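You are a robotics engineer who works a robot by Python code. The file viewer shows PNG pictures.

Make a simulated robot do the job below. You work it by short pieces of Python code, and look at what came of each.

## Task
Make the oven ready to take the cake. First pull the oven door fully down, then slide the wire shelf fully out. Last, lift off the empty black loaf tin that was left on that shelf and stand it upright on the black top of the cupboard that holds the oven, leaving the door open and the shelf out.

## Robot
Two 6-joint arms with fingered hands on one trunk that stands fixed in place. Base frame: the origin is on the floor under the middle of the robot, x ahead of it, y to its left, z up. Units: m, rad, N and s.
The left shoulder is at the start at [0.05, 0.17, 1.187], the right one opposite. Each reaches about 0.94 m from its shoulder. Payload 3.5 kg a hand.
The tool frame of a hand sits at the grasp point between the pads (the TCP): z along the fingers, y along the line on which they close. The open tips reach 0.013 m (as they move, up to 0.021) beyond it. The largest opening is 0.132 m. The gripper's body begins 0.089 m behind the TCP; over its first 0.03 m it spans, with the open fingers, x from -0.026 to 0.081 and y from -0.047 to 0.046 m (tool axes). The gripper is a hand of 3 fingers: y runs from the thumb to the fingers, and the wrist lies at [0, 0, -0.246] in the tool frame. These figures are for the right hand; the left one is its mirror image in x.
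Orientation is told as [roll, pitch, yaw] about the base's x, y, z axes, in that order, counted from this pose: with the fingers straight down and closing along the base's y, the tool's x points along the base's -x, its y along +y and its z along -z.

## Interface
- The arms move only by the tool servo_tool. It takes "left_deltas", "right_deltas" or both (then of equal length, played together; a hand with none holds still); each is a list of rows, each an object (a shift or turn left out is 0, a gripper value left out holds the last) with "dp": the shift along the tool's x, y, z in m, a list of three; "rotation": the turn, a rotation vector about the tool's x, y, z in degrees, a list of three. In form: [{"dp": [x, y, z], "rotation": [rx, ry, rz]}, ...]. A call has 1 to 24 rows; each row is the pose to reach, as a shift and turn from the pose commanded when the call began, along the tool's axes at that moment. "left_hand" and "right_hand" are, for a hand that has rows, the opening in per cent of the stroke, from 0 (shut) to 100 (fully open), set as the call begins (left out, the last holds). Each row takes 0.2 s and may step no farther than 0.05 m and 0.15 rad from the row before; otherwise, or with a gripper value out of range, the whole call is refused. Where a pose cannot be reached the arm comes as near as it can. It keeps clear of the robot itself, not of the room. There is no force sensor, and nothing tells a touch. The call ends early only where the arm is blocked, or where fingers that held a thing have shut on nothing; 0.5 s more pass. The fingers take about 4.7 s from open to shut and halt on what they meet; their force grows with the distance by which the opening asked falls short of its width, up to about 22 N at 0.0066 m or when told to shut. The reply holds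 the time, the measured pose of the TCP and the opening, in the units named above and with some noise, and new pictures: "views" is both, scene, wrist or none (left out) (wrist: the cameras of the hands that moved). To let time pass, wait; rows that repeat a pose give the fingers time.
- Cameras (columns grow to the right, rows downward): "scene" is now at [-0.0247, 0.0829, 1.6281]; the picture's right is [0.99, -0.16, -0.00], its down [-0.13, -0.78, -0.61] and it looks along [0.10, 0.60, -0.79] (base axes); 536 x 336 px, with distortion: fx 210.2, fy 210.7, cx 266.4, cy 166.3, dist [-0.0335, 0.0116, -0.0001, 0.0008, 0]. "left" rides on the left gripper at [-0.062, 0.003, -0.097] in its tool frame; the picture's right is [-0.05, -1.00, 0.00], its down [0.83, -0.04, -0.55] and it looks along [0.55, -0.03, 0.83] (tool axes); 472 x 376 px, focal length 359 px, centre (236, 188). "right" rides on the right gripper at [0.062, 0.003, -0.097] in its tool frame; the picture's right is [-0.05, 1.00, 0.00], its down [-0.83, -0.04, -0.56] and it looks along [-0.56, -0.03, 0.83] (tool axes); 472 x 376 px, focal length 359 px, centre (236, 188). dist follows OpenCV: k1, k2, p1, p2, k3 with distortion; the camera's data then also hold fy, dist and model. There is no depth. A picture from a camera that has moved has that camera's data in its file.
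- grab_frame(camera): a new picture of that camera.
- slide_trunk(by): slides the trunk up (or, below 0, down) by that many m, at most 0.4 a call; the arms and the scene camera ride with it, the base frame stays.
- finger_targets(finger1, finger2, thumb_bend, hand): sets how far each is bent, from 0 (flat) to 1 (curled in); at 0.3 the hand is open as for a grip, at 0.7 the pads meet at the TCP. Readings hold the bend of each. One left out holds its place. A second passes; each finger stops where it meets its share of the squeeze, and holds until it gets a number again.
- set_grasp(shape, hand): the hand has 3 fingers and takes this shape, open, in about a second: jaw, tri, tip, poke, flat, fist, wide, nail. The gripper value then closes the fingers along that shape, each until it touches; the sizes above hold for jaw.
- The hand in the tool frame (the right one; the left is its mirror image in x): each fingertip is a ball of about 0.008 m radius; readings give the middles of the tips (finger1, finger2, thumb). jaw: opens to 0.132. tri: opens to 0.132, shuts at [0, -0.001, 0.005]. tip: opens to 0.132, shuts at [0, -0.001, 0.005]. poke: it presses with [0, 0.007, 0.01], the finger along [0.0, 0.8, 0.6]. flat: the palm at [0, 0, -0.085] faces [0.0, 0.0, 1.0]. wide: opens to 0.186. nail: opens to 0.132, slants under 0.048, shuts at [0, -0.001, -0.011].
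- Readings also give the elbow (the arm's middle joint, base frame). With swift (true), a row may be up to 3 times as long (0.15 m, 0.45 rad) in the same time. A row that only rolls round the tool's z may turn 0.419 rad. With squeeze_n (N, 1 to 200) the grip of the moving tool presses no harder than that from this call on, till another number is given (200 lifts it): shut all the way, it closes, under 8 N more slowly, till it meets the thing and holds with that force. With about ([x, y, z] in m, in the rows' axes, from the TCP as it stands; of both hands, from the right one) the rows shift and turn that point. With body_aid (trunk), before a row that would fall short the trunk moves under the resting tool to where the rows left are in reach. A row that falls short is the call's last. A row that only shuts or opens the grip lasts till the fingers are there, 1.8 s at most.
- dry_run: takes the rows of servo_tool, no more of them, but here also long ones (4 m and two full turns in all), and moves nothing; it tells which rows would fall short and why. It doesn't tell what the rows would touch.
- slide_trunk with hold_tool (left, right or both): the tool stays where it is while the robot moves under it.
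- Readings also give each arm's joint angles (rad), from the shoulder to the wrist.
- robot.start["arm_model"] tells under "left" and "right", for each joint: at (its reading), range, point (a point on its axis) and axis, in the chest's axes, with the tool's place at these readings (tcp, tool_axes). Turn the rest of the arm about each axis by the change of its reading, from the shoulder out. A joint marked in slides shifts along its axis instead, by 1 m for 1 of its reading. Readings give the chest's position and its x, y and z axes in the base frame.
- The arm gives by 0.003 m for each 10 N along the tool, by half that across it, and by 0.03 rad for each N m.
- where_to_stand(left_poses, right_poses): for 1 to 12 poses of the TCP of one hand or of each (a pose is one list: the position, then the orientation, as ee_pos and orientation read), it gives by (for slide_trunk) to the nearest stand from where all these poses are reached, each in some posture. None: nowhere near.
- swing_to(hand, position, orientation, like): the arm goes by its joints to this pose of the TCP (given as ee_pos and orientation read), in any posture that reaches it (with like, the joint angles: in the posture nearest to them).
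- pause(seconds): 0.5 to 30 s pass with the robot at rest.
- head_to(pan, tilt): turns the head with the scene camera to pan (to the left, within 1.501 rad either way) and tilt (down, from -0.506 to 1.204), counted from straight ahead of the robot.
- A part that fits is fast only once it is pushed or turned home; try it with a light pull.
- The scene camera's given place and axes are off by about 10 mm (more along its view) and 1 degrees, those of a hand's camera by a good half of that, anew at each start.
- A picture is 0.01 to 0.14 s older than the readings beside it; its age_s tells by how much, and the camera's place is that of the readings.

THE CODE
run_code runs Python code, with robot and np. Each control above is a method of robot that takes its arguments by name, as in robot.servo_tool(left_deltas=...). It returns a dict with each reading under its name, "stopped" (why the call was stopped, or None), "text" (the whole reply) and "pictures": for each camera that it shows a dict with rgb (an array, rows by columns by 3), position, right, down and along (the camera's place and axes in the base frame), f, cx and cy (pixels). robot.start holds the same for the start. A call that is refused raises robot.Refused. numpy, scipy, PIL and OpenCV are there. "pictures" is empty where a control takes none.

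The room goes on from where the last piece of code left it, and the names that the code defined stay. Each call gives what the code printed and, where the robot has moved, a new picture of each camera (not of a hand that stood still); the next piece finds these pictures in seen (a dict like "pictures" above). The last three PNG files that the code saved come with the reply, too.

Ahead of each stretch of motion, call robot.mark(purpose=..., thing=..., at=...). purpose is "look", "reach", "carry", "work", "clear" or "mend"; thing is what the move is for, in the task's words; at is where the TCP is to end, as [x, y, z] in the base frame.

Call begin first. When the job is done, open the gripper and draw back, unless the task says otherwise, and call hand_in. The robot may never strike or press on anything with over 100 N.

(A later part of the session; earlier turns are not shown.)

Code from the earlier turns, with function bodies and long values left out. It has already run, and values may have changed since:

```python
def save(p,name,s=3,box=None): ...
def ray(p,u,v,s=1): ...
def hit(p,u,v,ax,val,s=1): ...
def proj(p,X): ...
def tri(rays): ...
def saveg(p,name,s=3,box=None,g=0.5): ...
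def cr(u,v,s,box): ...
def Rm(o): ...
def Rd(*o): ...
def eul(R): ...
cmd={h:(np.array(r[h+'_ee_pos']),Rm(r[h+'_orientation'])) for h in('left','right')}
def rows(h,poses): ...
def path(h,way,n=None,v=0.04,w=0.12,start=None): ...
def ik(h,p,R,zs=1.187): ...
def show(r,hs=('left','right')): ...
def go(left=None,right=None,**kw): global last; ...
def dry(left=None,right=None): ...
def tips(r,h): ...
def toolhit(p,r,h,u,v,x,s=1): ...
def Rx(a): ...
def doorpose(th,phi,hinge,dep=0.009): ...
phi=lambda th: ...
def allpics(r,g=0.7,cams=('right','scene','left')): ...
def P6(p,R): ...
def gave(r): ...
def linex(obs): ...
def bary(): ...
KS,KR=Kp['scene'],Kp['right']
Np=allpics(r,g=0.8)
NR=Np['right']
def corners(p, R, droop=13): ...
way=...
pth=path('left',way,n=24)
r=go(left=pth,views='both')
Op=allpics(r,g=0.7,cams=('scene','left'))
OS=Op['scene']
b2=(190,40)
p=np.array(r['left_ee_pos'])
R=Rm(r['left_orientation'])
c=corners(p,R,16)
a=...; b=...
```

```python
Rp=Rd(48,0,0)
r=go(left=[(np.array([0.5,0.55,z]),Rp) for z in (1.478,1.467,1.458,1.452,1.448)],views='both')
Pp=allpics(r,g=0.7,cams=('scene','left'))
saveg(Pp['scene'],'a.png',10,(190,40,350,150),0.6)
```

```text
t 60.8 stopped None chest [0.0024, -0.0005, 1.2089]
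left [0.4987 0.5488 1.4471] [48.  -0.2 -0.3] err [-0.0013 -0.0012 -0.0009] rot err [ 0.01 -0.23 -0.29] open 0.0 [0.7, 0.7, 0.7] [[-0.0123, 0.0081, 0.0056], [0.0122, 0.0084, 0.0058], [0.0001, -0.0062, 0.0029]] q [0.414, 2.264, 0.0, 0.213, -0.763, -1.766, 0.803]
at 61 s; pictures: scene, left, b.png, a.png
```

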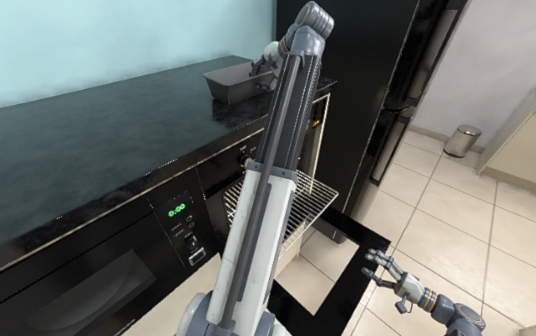

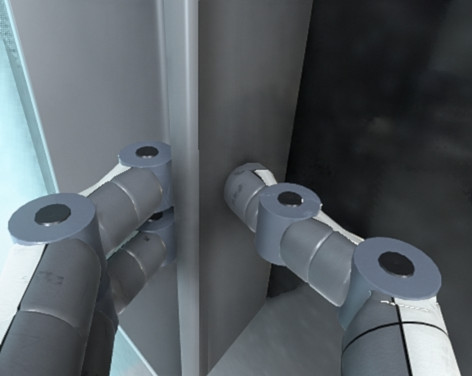

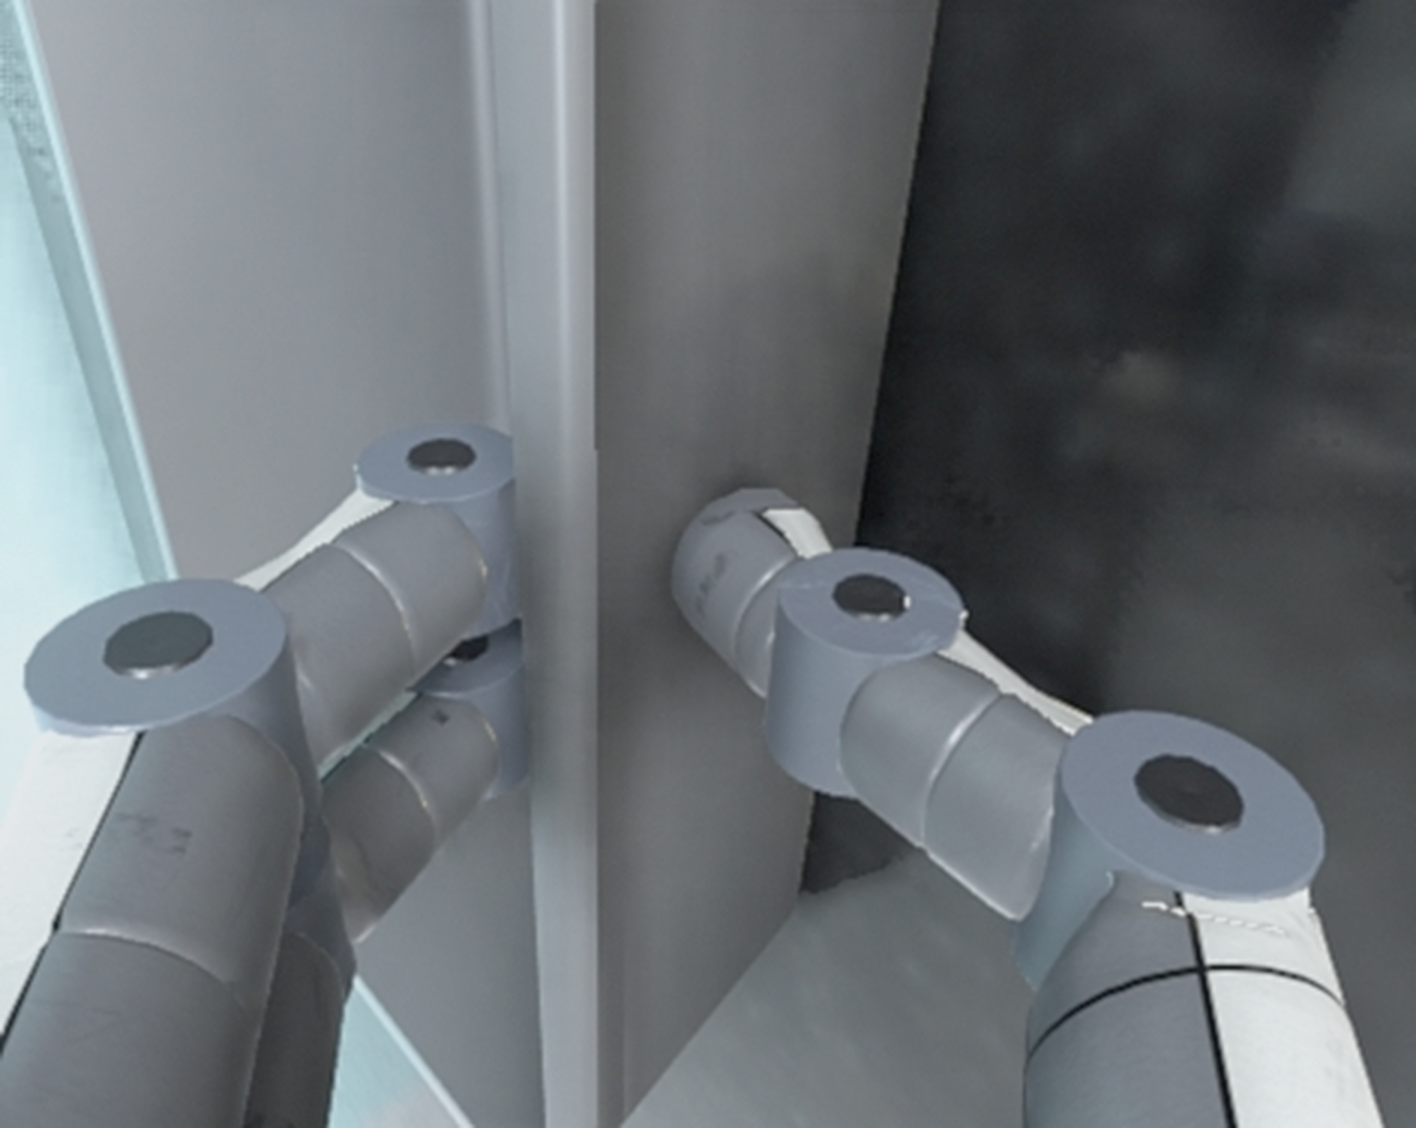

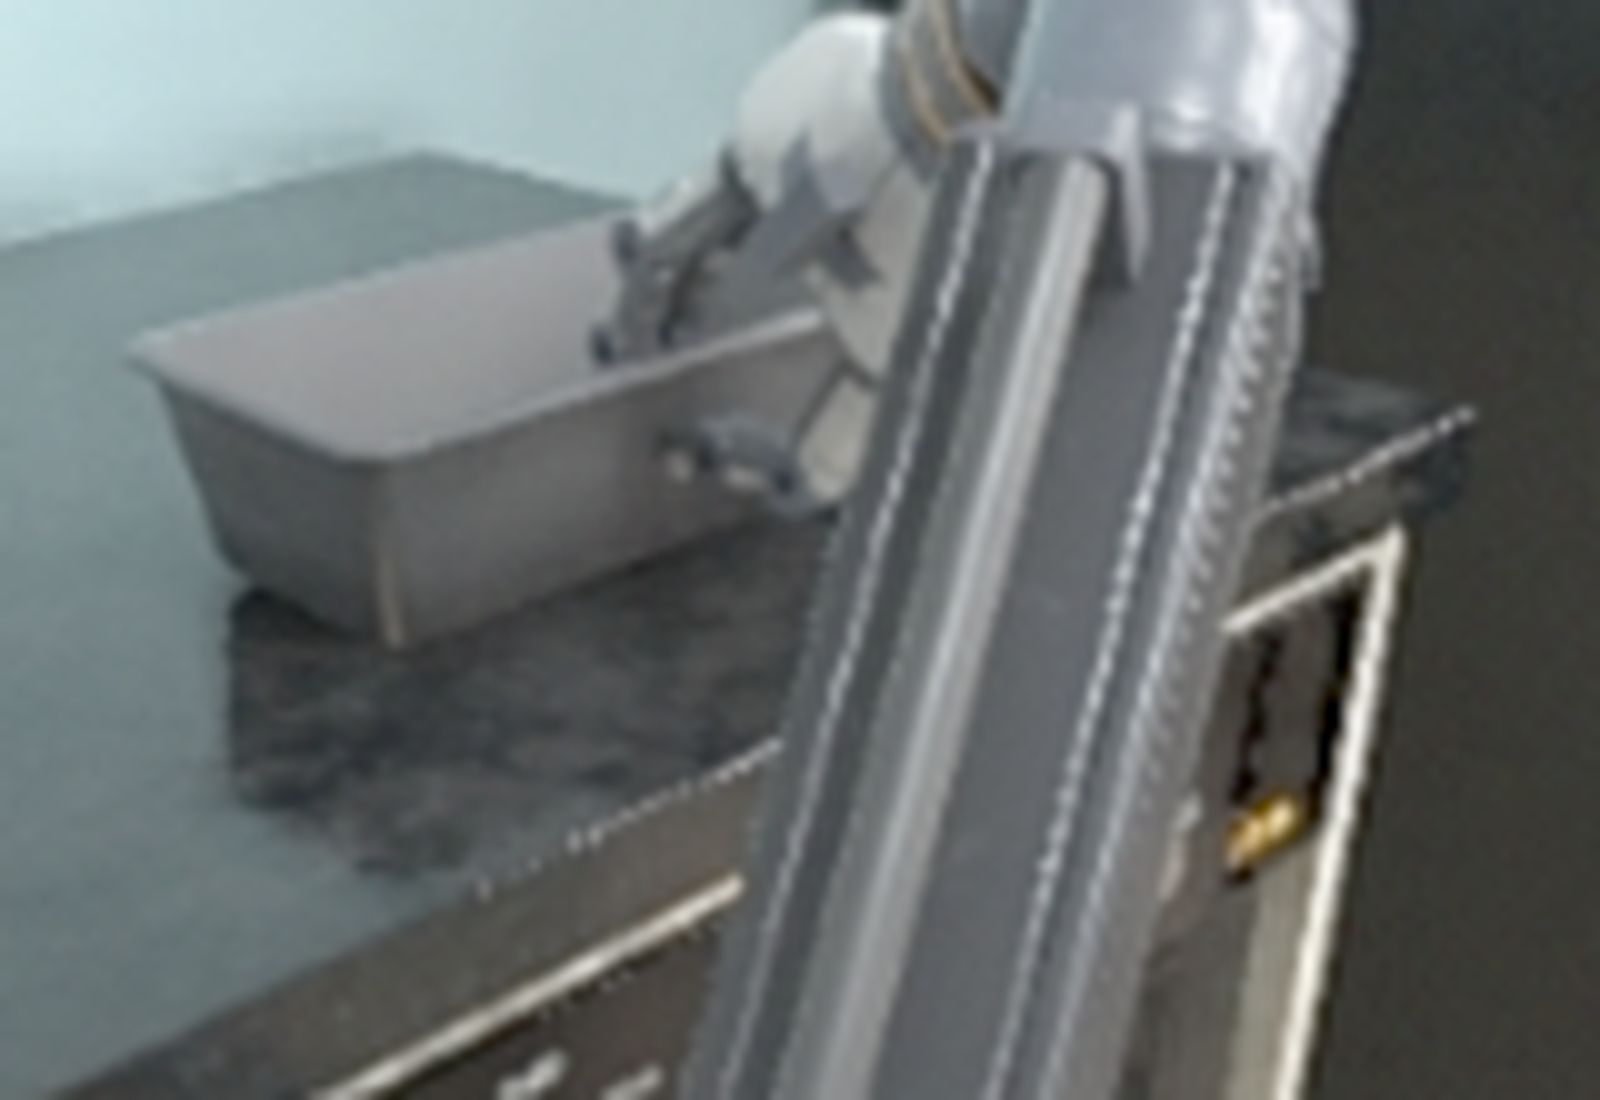

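```python
r=go(left=[(np.array([0.5,0.55,1.445]),Rp)],views='wrist')
saveg(r['pictures']['left'],'c.png',2,g=0.7)
fin=np.array([0.53,0.43,1.525])
robot.mark(purpose="clear",thing="loaf tin",at=[float(x) for x in fin])
r=go(left=[cmd['left']],left_hand=30,views='both')
saveg(r['pictures']['left'],'b.png',2,g=0.7)
saveg(r['pictures']['scene'],'a.png',10,(190,40,350,150),0.6)
pth=path('left',[((0.503,0.53,1.482),Rd(49,0,0)),(fin,Rd(58,0,-4))],n=7)
for p,R in pth: print(p,ik('left',p,R,1.21))
dry(left=pth)
```

```text
t 61.3 stopped None chest [0.0021, -0.0008, 1.209]
left [0.4988 0.5485 1.4468] [48.  -0.2 -0.3] err [-0.0012 -0.0015  0.0018] rot err [ 0.01 -0.23 -0.29] open 0.0 [0.7, 0.7, 0.71] [[-0.0123, 0.0081, 0.0056], [0.0122, 0.0084, 0.0058], [0.0001, -0.0062, 0.0029]] q [0.414, 2.262, 0.0, 0.211, -0.763, -1.765, 0.805]
t 62.6 stopped None chest [0.0023, -0.0006, 1.2089]
left [0.4978 0.5497 1.4446] [47.8 -0.2  0. ] err [-0.0022 -0.0003 -0.0004] rot err [-0.16 -0.23 -0.  ] open 0.0395 [0.58, 0.58, 0.58] [[-0.0123, 0.0273, 0.0044], [0.012, 0.0285, 0.0051], [0.0006, -0.0275, 0.0034]] q [0.414, 2.26, 0.0, 0.211, -0.763, -1.766, 0.806]
[0.5006 0.5452 1.4557] {'w': array([0.5006, 0.3617, 1.6196]), 'L': np.float64(0.638), 'yaw': np.float64(23.0), 'pit': np.float64(39.9), 'wp': np.float64(101.7)}
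[0.5022 0.5344 1.4759] {'w': array([0.5023, 0.3495, 1.6381]), 'L': np.float64(0.648), 'yaw': np.float64(21.6), 'pit': np.float64(41.3), 'wp': np.float64(103.2)}
[0.5061 0.5162 1.4954] {'w': array([0.5048, 0.3275, 1.6533]), 'L': np.float64(0.654), 'yaw': np.float64(19.1), 'pit': np.float64(42.6), 'wp': np.float64(104.3)}
[0.5122 0.4926 1.5086] {'w': array([0.5074, 0.298 , 1.659 ]), 'L': np.float64(0.654), 'yaw': np.float64(15.6), 'pit': np.float64(43.4), 'wp': np.float64(104.6)}
[0.5198 0.4653 1.5174] {'w': array([0.5106, 0.2641, 1.6587]), 'L': np.float64(0.65), 'yaw': np.float64(11.5), 'pit': np.float64(43.7), 'wp': np.float64(104.6)}
[0.5266 0.4419 1.5226] {'w': array([0.5136, 0.2359, 1.6565]), 'L': np.float64(0.647), 'yaw': np.float64(8.1), 'pit': np.float64(43.6), 'wp': np.float64(104.6)}
[0.53  0.43  1.525] {'w': array([0.5154, 0.2219, 1.6554]), 'L': np.float64(0.646), 'yaw': np.float64(6.4), 'pit': np.float64(43.6), 'wp': np.float64(104.8)}
every row is in reach
left fingertips at the last pose, as now bent (base frame): [[0.541, 0.448, 1.546], [0.517, 0.45, 1.546], [0.527, 0.419, 1.499]]
at 63 s; pictures: scene, left, c.png, b.png, a.png
```

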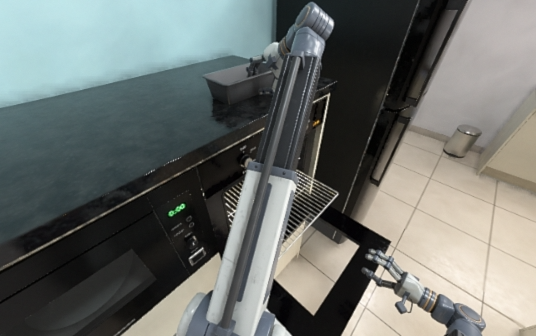

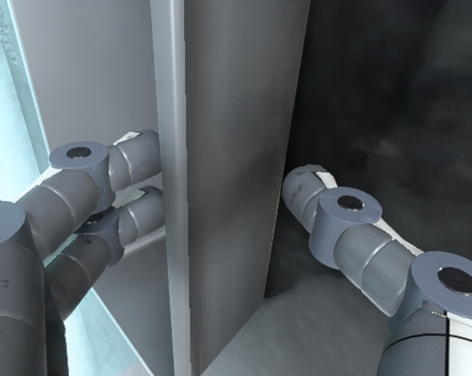

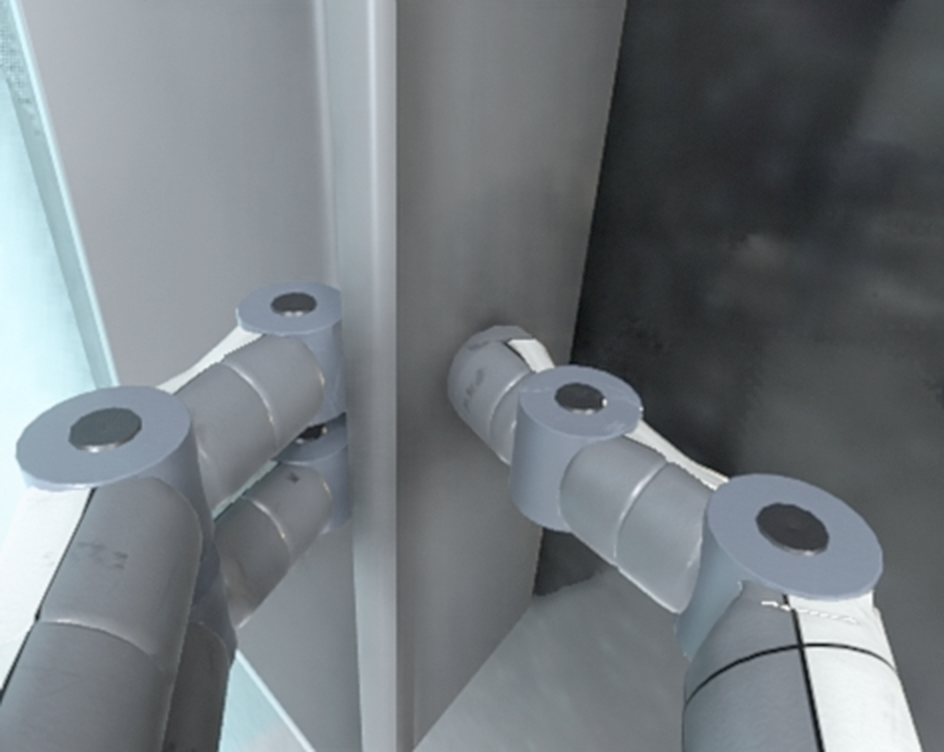

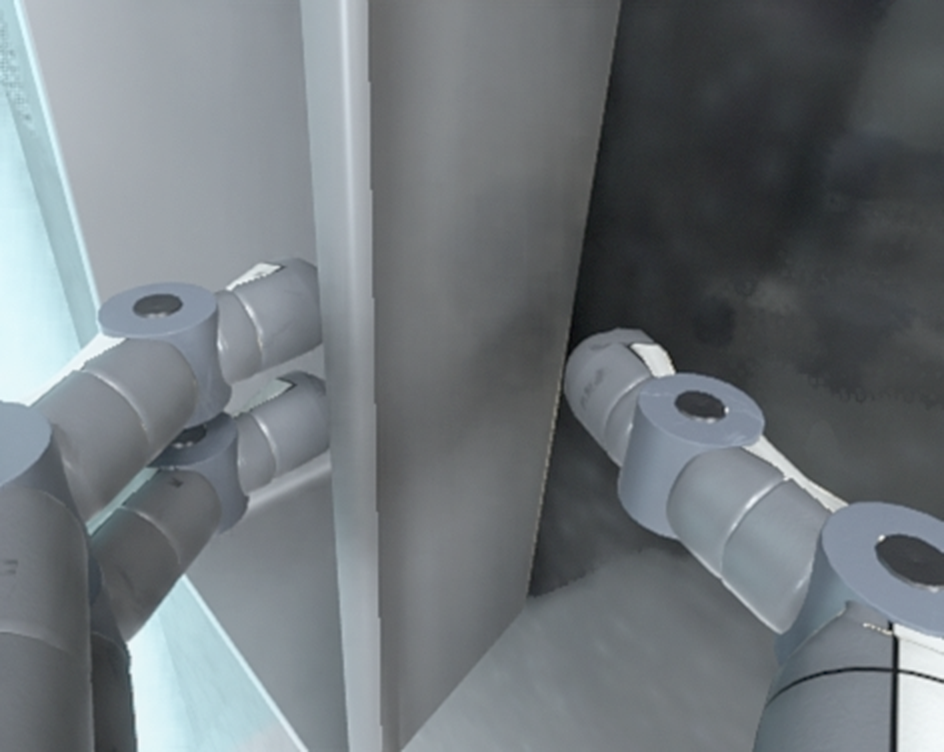

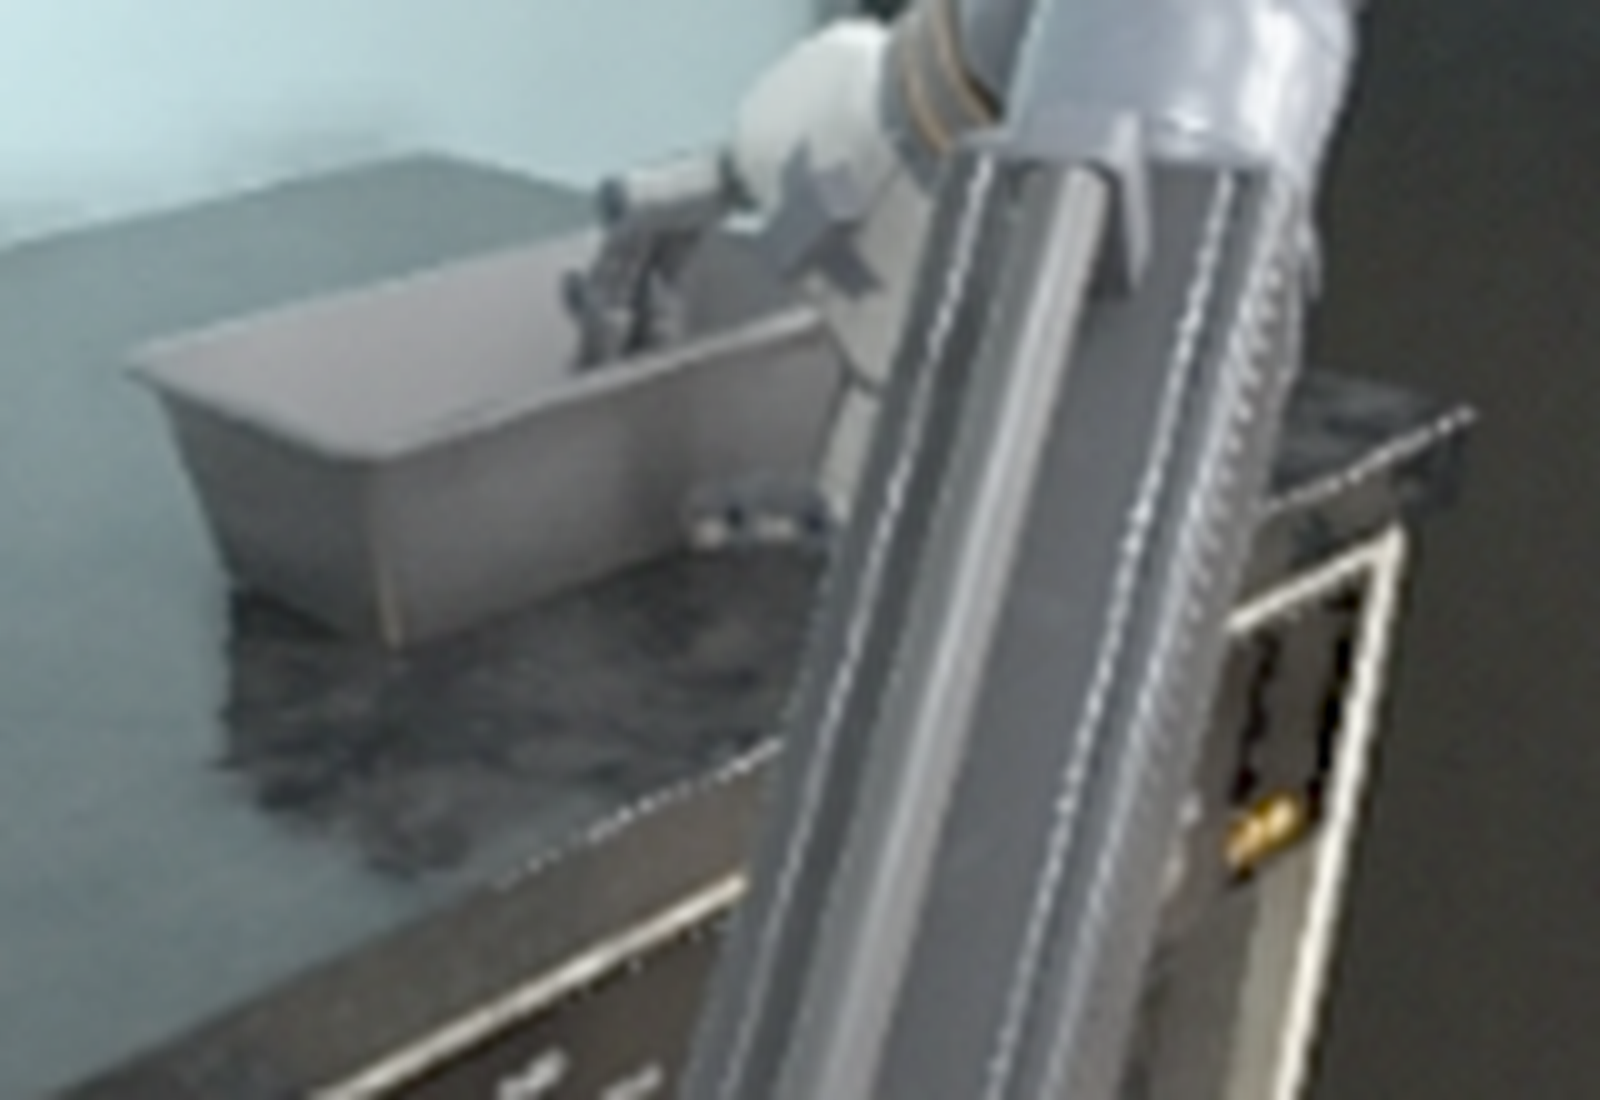

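```python
fin=np.array([0.54,0.37,1.53])
robot.mark(purpose="clear",thing="loaf tin",at=[float(x) for x in fin])
pth=path('left',[((0.503,0.53,1.484),Rd(49,0,0)),((0.515,0.47,1.517),Rd(54,0,-2)),(fin,Rd(62,0,-6))],n=9)
r=go(left=pth,left_hand=100,views='both')
Qp=allpics(r,g=0.7)
```

```text
t 65.5 stopped None chest [0.0006, -0.0, 1.2083]
left [0.5367 0.3712 1.5281] [62.1 -0.1 -6.2] err [-0.0033  0.0012 -0.0019] rot err [ 0.04 -0.06 -0.19] open 0.1312 [0.3, 0.3, 0.3] [[-0.0119, 0.0736, 0.0047], [0.0113, 0.0741, 0.005], [0.0001, -0.075, 0.0037]] q [-0.033, 2.327, 0.0, 0.215, -1.155, -1.847, 0.859]
at 65 s; pictures: scene, left, a.png, b.png, c.png
```

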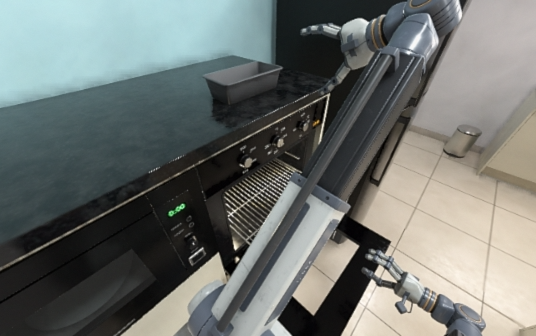

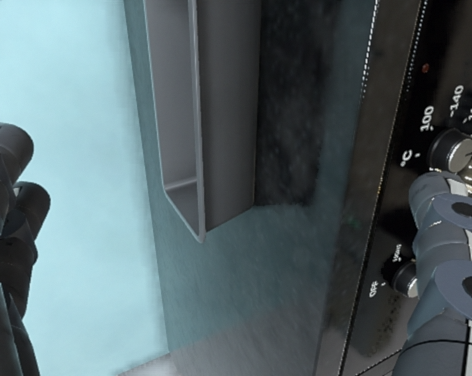

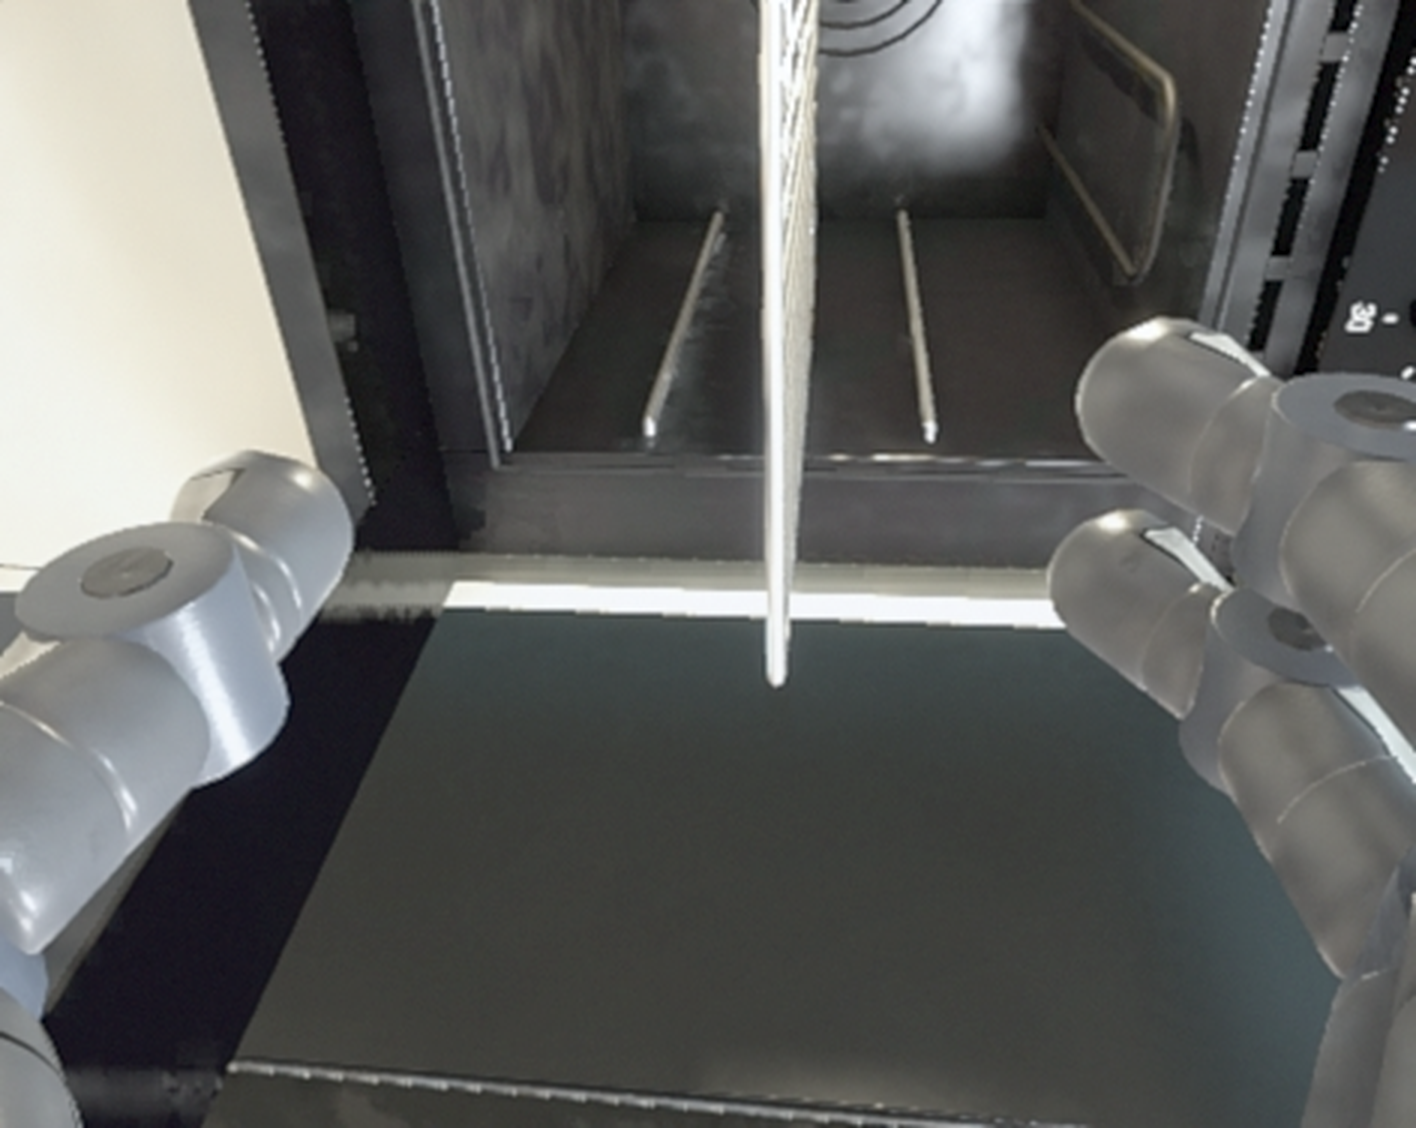

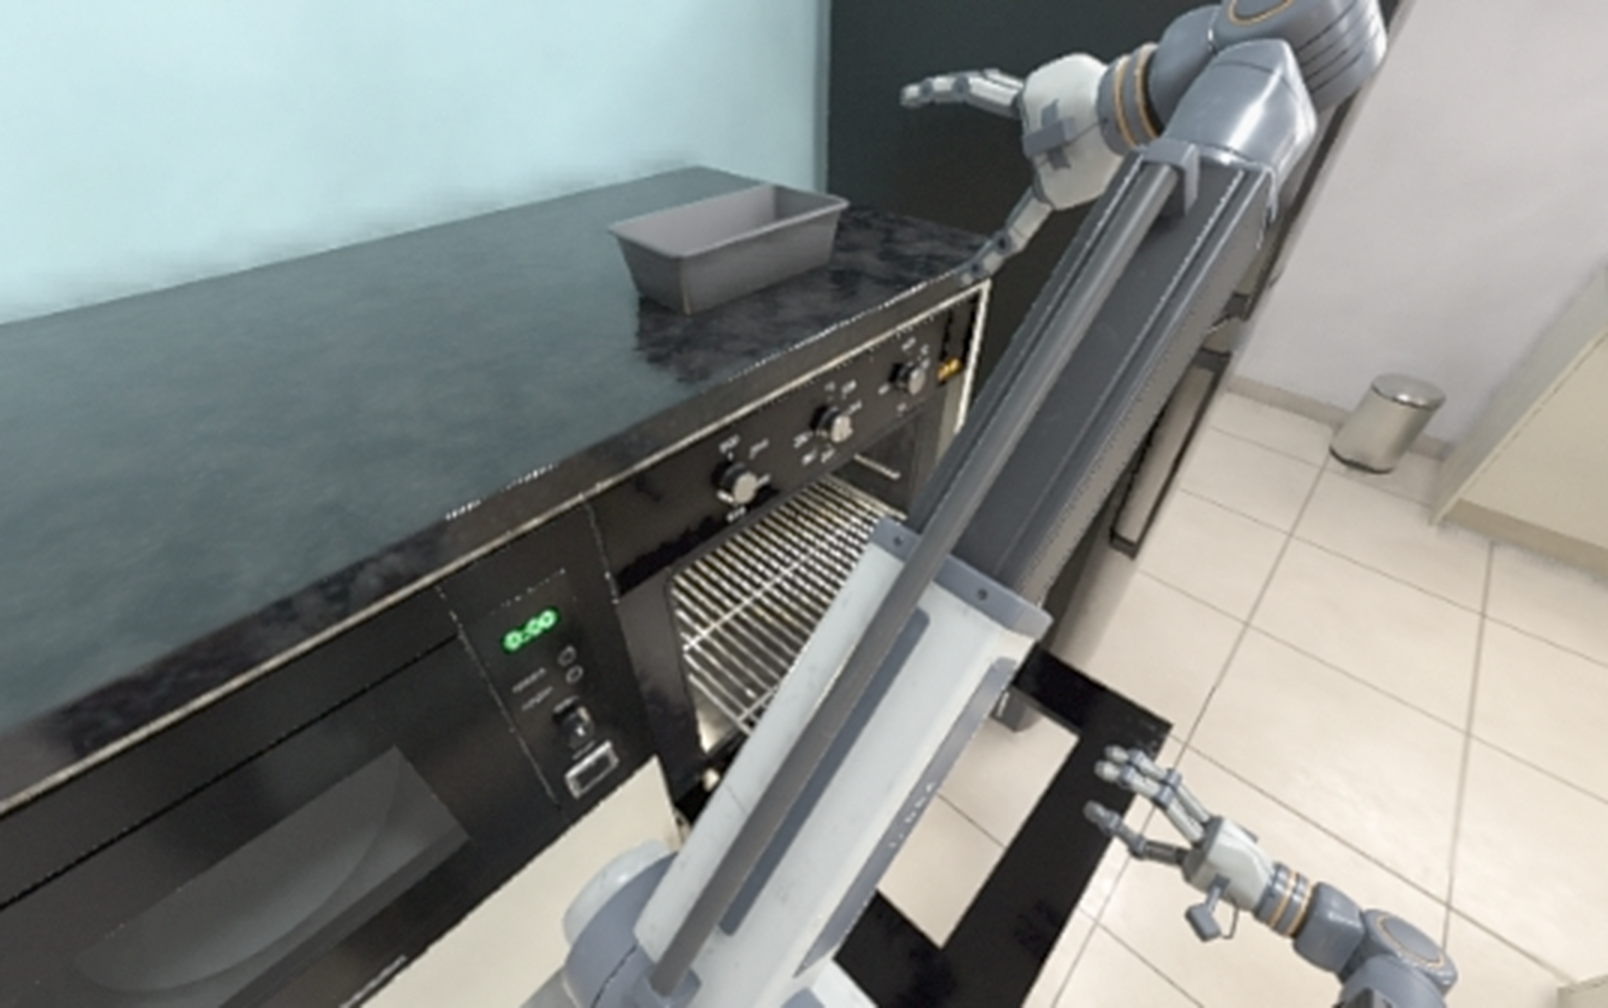

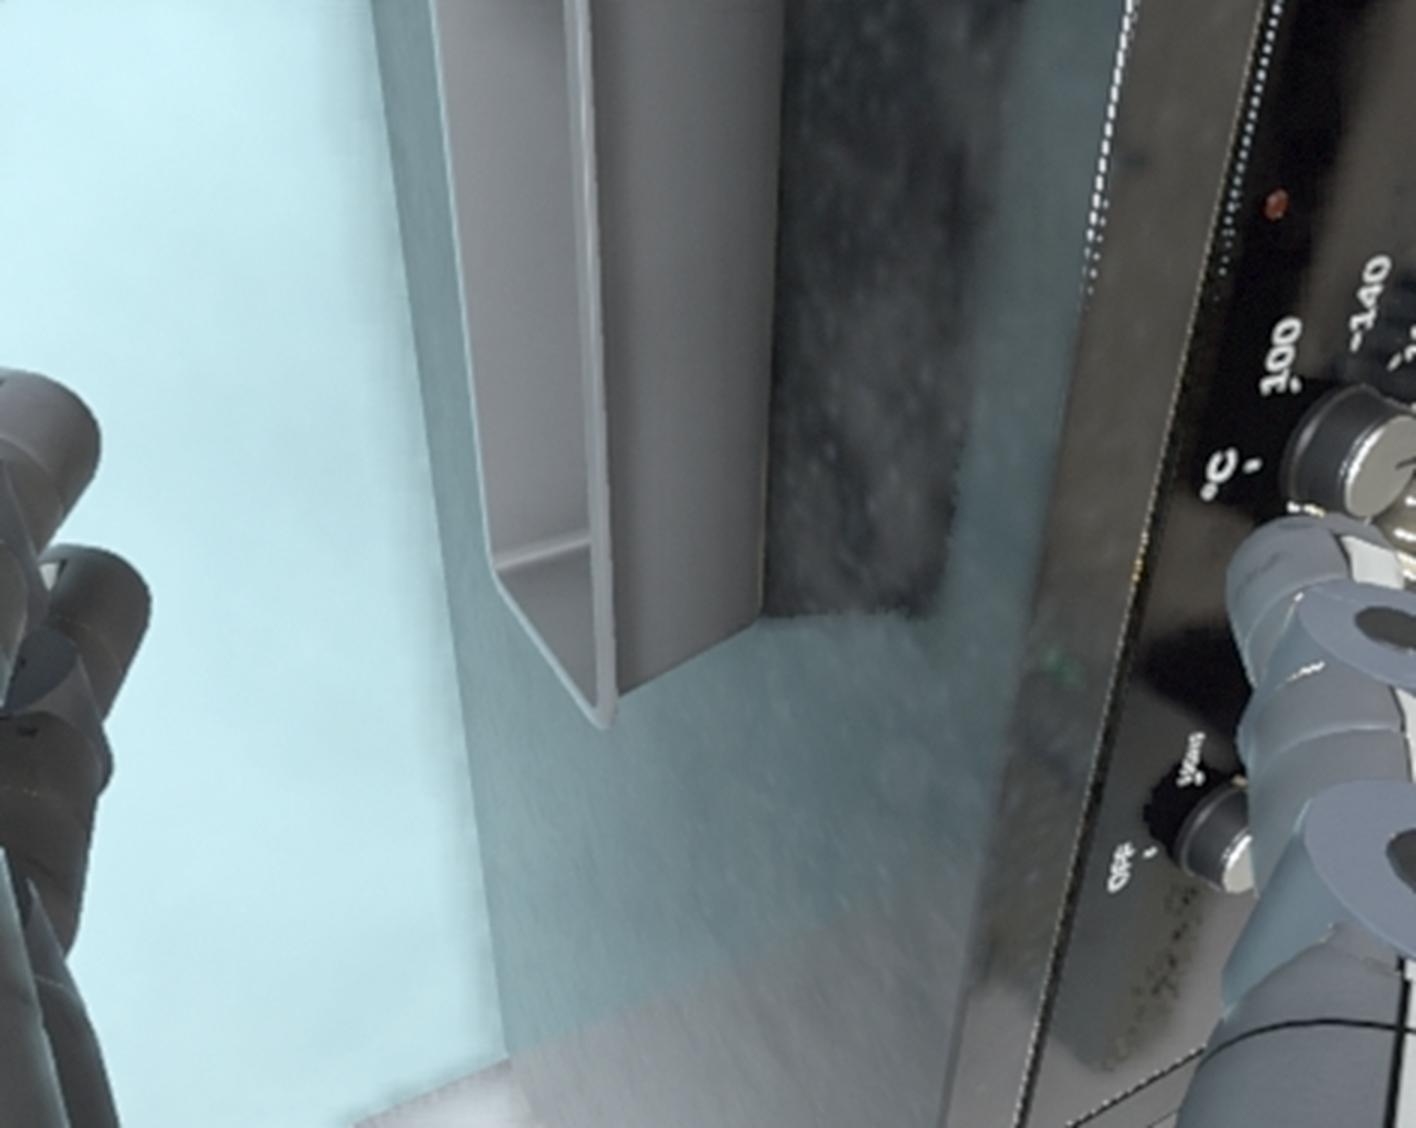

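Request:
hand_in()

```text
Handed in.
```

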